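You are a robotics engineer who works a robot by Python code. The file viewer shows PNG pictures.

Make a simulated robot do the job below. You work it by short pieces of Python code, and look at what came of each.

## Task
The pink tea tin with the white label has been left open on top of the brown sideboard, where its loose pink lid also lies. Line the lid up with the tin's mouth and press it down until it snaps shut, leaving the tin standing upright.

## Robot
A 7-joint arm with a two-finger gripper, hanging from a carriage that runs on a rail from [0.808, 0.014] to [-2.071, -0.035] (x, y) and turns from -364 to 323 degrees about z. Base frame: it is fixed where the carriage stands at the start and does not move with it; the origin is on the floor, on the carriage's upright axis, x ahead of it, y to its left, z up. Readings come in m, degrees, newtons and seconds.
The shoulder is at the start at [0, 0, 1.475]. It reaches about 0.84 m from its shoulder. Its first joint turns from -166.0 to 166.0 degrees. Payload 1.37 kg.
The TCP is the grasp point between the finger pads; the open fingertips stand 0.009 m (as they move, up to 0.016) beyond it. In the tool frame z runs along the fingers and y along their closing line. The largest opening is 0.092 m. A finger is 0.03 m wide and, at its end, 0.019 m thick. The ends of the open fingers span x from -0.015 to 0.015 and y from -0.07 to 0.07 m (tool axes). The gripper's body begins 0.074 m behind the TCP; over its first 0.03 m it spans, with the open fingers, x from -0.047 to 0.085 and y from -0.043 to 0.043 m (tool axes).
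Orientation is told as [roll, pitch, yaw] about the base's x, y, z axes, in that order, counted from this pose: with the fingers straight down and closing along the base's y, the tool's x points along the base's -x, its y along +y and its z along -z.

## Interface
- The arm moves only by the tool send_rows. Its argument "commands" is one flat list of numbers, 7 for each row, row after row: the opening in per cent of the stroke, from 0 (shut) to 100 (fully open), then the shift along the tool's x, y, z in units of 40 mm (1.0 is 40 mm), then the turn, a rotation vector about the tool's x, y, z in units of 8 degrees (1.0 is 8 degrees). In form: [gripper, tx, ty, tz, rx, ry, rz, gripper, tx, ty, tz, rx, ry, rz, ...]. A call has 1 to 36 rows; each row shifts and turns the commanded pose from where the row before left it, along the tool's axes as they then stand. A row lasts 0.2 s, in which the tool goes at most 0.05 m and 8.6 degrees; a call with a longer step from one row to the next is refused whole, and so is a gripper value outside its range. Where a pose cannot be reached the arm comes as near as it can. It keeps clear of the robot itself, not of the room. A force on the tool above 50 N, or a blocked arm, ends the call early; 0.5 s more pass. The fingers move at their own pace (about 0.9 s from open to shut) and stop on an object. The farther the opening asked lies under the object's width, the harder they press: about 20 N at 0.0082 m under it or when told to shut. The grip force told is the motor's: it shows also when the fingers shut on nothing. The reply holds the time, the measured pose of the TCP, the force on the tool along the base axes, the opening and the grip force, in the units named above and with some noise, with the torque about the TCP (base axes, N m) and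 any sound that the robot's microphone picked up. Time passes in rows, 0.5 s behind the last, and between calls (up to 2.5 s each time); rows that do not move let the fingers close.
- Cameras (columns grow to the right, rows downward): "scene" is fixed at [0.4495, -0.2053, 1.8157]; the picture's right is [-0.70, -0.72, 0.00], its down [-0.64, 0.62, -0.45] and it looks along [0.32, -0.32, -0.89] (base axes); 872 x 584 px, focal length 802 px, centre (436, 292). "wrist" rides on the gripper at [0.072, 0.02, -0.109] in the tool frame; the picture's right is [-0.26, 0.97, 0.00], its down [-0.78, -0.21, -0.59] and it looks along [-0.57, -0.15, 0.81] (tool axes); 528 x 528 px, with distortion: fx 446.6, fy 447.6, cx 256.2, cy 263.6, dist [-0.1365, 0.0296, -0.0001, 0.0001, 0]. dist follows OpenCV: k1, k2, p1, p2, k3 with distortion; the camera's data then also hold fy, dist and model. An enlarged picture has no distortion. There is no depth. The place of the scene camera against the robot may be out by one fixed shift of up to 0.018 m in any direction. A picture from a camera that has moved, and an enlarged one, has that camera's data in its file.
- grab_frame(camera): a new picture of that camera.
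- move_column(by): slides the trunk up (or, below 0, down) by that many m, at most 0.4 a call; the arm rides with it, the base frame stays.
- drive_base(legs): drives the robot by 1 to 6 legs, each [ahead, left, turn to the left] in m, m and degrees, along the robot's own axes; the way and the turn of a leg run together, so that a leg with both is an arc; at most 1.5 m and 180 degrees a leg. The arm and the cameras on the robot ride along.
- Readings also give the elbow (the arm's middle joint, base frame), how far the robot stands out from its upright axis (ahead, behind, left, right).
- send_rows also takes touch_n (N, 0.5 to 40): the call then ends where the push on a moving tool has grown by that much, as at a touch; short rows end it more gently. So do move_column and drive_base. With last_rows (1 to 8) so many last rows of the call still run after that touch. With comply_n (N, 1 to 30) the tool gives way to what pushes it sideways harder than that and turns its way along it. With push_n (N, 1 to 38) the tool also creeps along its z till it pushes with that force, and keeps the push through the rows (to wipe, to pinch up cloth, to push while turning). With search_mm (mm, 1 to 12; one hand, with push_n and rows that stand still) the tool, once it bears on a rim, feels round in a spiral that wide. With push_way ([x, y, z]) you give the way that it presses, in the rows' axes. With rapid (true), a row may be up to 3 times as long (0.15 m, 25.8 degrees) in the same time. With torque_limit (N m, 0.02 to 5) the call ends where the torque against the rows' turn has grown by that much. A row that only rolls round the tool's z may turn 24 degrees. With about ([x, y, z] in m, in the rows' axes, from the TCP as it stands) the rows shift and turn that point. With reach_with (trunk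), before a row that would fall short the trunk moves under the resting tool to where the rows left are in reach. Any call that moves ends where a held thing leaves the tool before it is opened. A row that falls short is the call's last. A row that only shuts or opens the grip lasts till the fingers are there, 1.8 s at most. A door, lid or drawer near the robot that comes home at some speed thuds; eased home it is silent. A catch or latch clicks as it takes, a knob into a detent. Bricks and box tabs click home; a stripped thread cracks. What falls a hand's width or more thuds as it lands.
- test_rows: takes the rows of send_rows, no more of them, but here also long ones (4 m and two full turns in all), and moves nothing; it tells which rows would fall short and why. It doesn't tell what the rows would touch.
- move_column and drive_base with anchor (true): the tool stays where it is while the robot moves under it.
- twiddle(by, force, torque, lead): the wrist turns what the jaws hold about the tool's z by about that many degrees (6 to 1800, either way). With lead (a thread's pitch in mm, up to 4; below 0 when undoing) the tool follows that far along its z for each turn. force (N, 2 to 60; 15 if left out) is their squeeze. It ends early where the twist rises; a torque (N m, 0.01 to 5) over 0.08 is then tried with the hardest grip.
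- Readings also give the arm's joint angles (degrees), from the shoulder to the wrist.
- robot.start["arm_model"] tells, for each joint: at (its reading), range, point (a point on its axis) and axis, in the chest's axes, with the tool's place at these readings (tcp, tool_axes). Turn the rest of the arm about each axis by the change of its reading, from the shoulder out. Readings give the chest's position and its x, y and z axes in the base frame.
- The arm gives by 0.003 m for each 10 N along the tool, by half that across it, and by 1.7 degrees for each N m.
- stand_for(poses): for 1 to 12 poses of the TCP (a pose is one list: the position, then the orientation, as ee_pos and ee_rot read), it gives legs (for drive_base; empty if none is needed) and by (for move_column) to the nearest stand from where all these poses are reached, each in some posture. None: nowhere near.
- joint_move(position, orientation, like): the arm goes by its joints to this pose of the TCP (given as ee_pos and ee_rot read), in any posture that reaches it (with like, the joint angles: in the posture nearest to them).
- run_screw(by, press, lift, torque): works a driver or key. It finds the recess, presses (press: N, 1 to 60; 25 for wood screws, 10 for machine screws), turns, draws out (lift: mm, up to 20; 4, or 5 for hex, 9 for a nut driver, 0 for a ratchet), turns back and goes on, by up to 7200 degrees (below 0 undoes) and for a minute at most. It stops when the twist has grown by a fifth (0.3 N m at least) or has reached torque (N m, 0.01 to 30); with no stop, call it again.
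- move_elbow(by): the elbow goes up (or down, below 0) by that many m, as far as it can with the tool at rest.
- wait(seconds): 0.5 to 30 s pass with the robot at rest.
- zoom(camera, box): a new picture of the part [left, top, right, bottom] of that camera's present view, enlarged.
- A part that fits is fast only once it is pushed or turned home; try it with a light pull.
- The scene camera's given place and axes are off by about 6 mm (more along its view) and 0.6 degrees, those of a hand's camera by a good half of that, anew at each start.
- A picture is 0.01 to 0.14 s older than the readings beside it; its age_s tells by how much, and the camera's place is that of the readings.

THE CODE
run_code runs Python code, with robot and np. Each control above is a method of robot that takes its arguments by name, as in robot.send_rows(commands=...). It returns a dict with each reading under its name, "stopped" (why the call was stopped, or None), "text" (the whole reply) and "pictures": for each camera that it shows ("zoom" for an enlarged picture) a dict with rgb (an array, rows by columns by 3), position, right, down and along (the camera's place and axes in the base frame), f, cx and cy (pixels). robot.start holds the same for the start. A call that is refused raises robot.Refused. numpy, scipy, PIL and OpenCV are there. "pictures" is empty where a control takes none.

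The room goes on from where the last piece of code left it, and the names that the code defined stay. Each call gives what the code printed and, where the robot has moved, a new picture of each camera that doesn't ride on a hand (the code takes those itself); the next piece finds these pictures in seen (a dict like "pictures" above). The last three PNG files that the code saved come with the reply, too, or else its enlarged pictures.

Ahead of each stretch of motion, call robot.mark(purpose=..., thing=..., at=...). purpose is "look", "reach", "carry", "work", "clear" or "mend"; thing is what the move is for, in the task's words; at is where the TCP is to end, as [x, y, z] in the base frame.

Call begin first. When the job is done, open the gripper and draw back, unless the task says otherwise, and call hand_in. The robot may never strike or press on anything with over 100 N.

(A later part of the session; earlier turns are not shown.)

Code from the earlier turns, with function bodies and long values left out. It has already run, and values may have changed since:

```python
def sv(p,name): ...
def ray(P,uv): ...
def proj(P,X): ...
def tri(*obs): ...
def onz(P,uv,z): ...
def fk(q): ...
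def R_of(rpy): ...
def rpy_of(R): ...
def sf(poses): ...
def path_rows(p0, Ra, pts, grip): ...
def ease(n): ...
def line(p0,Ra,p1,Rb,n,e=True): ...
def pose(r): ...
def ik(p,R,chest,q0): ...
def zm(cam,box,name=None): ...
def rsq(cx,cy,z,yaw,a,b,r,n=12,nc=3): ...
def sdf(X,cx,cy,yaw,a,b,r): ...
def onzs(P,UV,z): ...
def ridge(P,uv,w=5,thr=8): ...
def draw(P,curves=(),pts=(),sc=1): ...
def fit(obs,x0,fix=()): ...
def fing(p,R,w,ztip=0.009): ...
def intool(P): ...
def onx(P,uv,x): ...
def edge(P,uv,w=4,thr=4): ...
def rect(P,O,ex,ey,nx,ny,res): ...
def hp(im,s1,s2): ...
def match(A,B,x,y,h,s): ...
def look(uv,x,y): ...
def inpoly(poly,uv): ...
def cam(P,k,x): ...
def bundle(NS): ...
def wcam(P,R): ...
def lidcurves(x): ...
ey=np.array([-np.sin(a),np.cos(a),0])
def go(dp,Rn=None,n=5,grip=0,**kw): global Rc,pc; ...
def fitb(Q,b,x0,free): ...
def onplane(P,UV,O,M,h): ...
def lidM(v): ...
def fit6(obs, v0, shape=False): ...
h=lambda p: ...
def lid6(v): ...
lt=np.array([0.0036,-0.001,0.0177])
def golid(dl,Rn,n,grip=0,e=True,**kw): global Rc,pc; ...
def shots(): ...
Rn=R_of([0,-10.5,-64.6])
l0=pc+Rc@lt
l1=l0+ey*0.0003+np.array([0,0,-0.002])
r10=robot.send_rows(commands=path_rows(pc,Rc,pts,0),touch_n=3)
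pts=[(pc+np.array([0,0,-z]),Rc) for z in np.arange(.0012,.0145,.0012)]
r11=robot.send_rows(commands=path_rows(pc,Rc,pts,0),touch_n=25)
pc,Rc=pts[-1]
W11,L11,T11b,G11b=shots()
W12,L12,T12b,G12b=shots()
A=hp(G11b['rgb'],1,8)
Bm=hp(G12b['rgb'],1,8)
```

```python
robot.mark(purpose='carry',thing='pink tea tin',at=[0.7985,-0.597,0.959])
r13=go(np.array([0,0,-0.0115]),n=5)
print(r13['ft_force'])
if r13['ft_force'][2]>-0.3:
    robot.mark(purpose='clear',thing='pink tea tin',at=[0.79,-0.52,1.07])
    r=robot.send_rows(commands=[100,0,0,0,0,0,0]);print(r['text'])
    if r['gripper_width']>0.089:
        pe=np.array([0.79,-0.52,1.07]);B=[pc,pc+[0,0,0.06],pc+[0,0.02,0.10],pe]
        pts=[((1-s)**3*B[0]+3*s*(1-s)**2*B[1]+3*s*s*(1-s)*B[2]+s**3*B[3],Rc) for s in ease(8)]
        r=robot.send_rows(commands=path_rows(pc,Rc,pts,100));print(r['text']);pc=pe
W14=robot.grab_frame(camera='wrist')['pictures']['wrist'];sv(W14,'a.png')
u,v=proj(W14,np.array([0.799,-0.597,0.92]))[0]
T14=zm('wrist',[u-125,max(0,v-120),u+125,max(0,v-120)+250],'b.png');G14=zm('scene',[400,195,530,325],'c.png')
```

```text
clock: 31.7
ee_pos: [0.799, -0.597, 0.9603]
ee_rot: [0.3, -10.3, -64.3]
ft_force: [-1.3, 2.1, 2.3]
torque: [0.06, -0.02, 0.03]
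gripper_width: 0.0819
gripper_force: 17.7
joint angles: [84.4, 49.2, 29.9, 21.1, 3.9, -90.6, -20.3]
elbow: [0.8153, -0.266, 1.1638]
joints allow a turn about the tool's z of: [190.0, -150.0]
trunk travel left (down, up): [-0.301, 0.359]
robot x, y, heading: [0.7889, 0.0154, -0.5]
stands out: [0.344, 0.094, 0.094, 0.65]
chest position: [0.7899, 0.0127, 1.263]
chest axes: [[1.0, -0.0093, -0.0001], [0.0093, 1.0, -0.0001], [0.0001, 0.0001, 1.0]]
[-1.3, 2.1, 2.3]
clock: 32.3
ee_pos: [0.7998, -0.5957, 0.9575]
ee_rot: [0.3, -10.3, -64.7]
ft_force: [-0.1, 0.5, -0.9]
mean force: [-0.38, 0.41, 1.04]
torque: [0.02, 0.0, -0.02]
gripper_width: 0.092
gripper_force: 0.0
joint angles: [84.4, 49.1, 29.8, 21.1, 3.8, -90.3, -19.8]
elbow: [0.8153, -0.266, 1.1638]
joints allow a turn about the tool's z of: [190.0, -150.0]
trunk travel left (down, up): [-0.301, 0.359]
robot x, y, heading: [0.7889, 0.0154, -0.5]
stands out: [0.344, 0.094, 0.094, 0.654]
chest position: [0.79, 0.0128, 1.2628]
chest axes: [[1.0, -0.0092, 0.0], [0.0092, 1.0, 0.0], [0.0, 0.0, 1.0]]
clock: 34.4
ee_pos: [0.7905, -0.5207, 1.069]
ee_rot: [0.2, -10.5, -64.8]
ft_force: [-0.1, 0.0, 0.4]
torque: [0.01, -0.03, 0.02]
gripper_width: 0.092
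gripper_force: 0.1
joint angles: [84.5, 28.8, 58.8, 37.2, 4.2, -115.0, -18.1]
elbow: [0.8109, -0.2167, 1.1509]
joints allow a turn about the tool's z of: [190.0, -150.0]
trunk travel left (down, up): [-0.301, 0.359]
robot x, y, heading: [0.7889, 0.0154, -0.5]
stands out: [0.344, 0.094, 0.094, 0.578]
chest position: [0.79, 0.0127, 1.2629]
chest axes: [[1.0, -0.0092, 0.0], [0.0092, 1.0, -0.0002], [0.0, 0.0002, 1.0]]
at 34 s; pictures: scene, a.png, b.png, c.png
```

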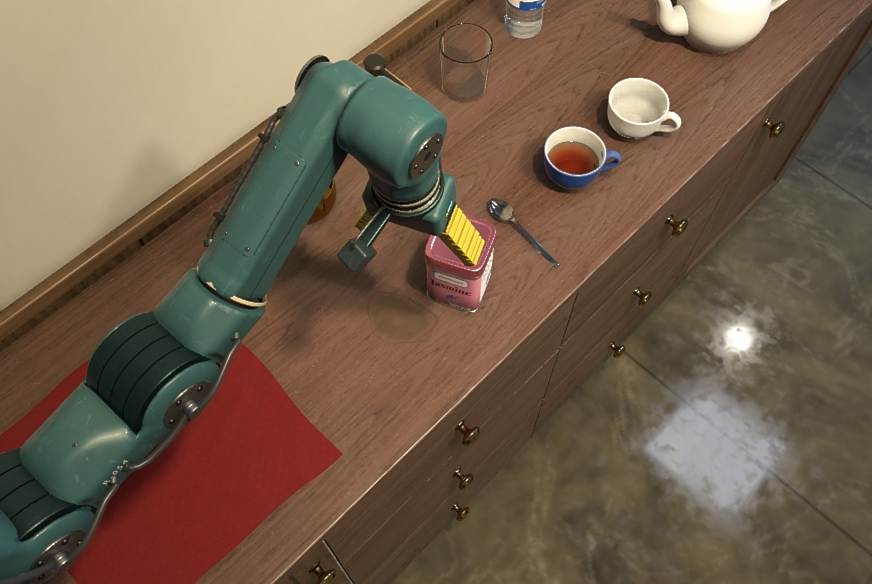

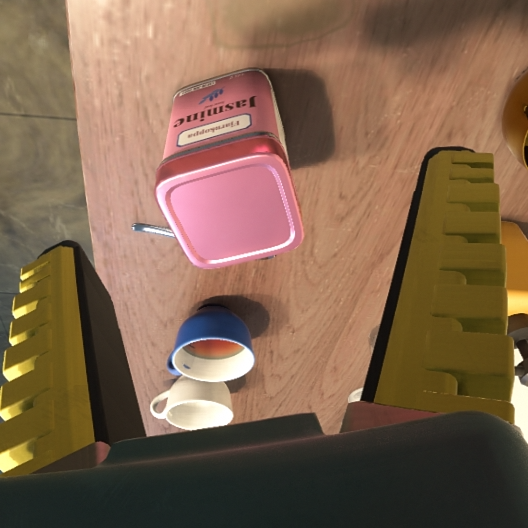

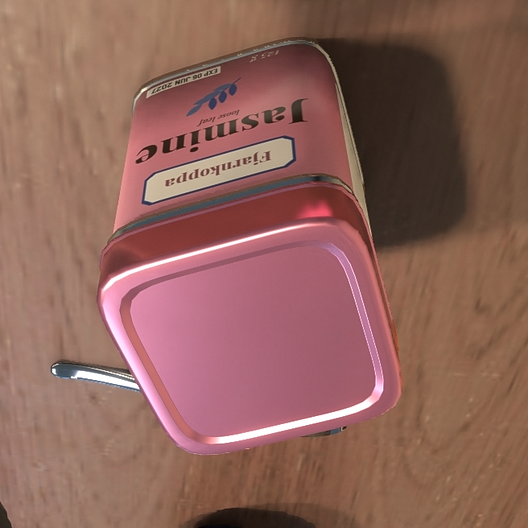

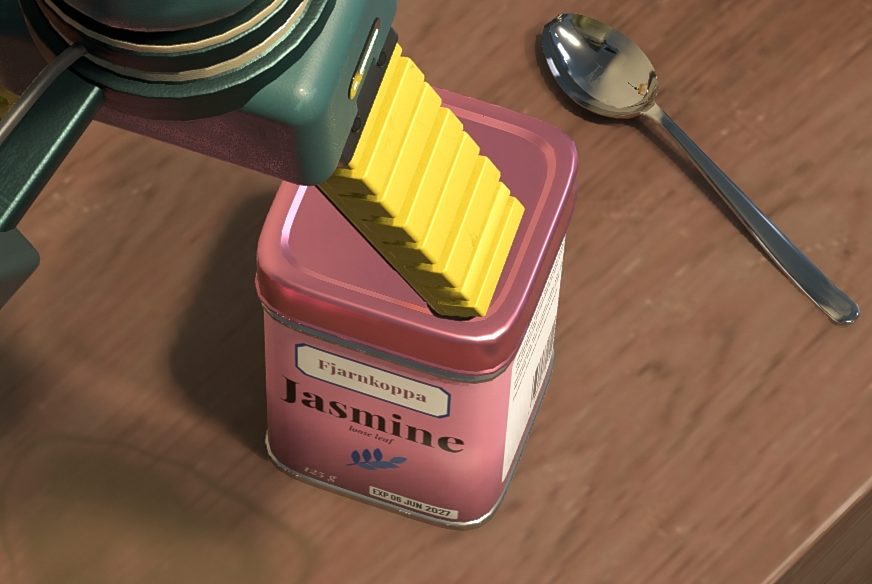

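Request:
hand_in()

```text
Handed in.
```

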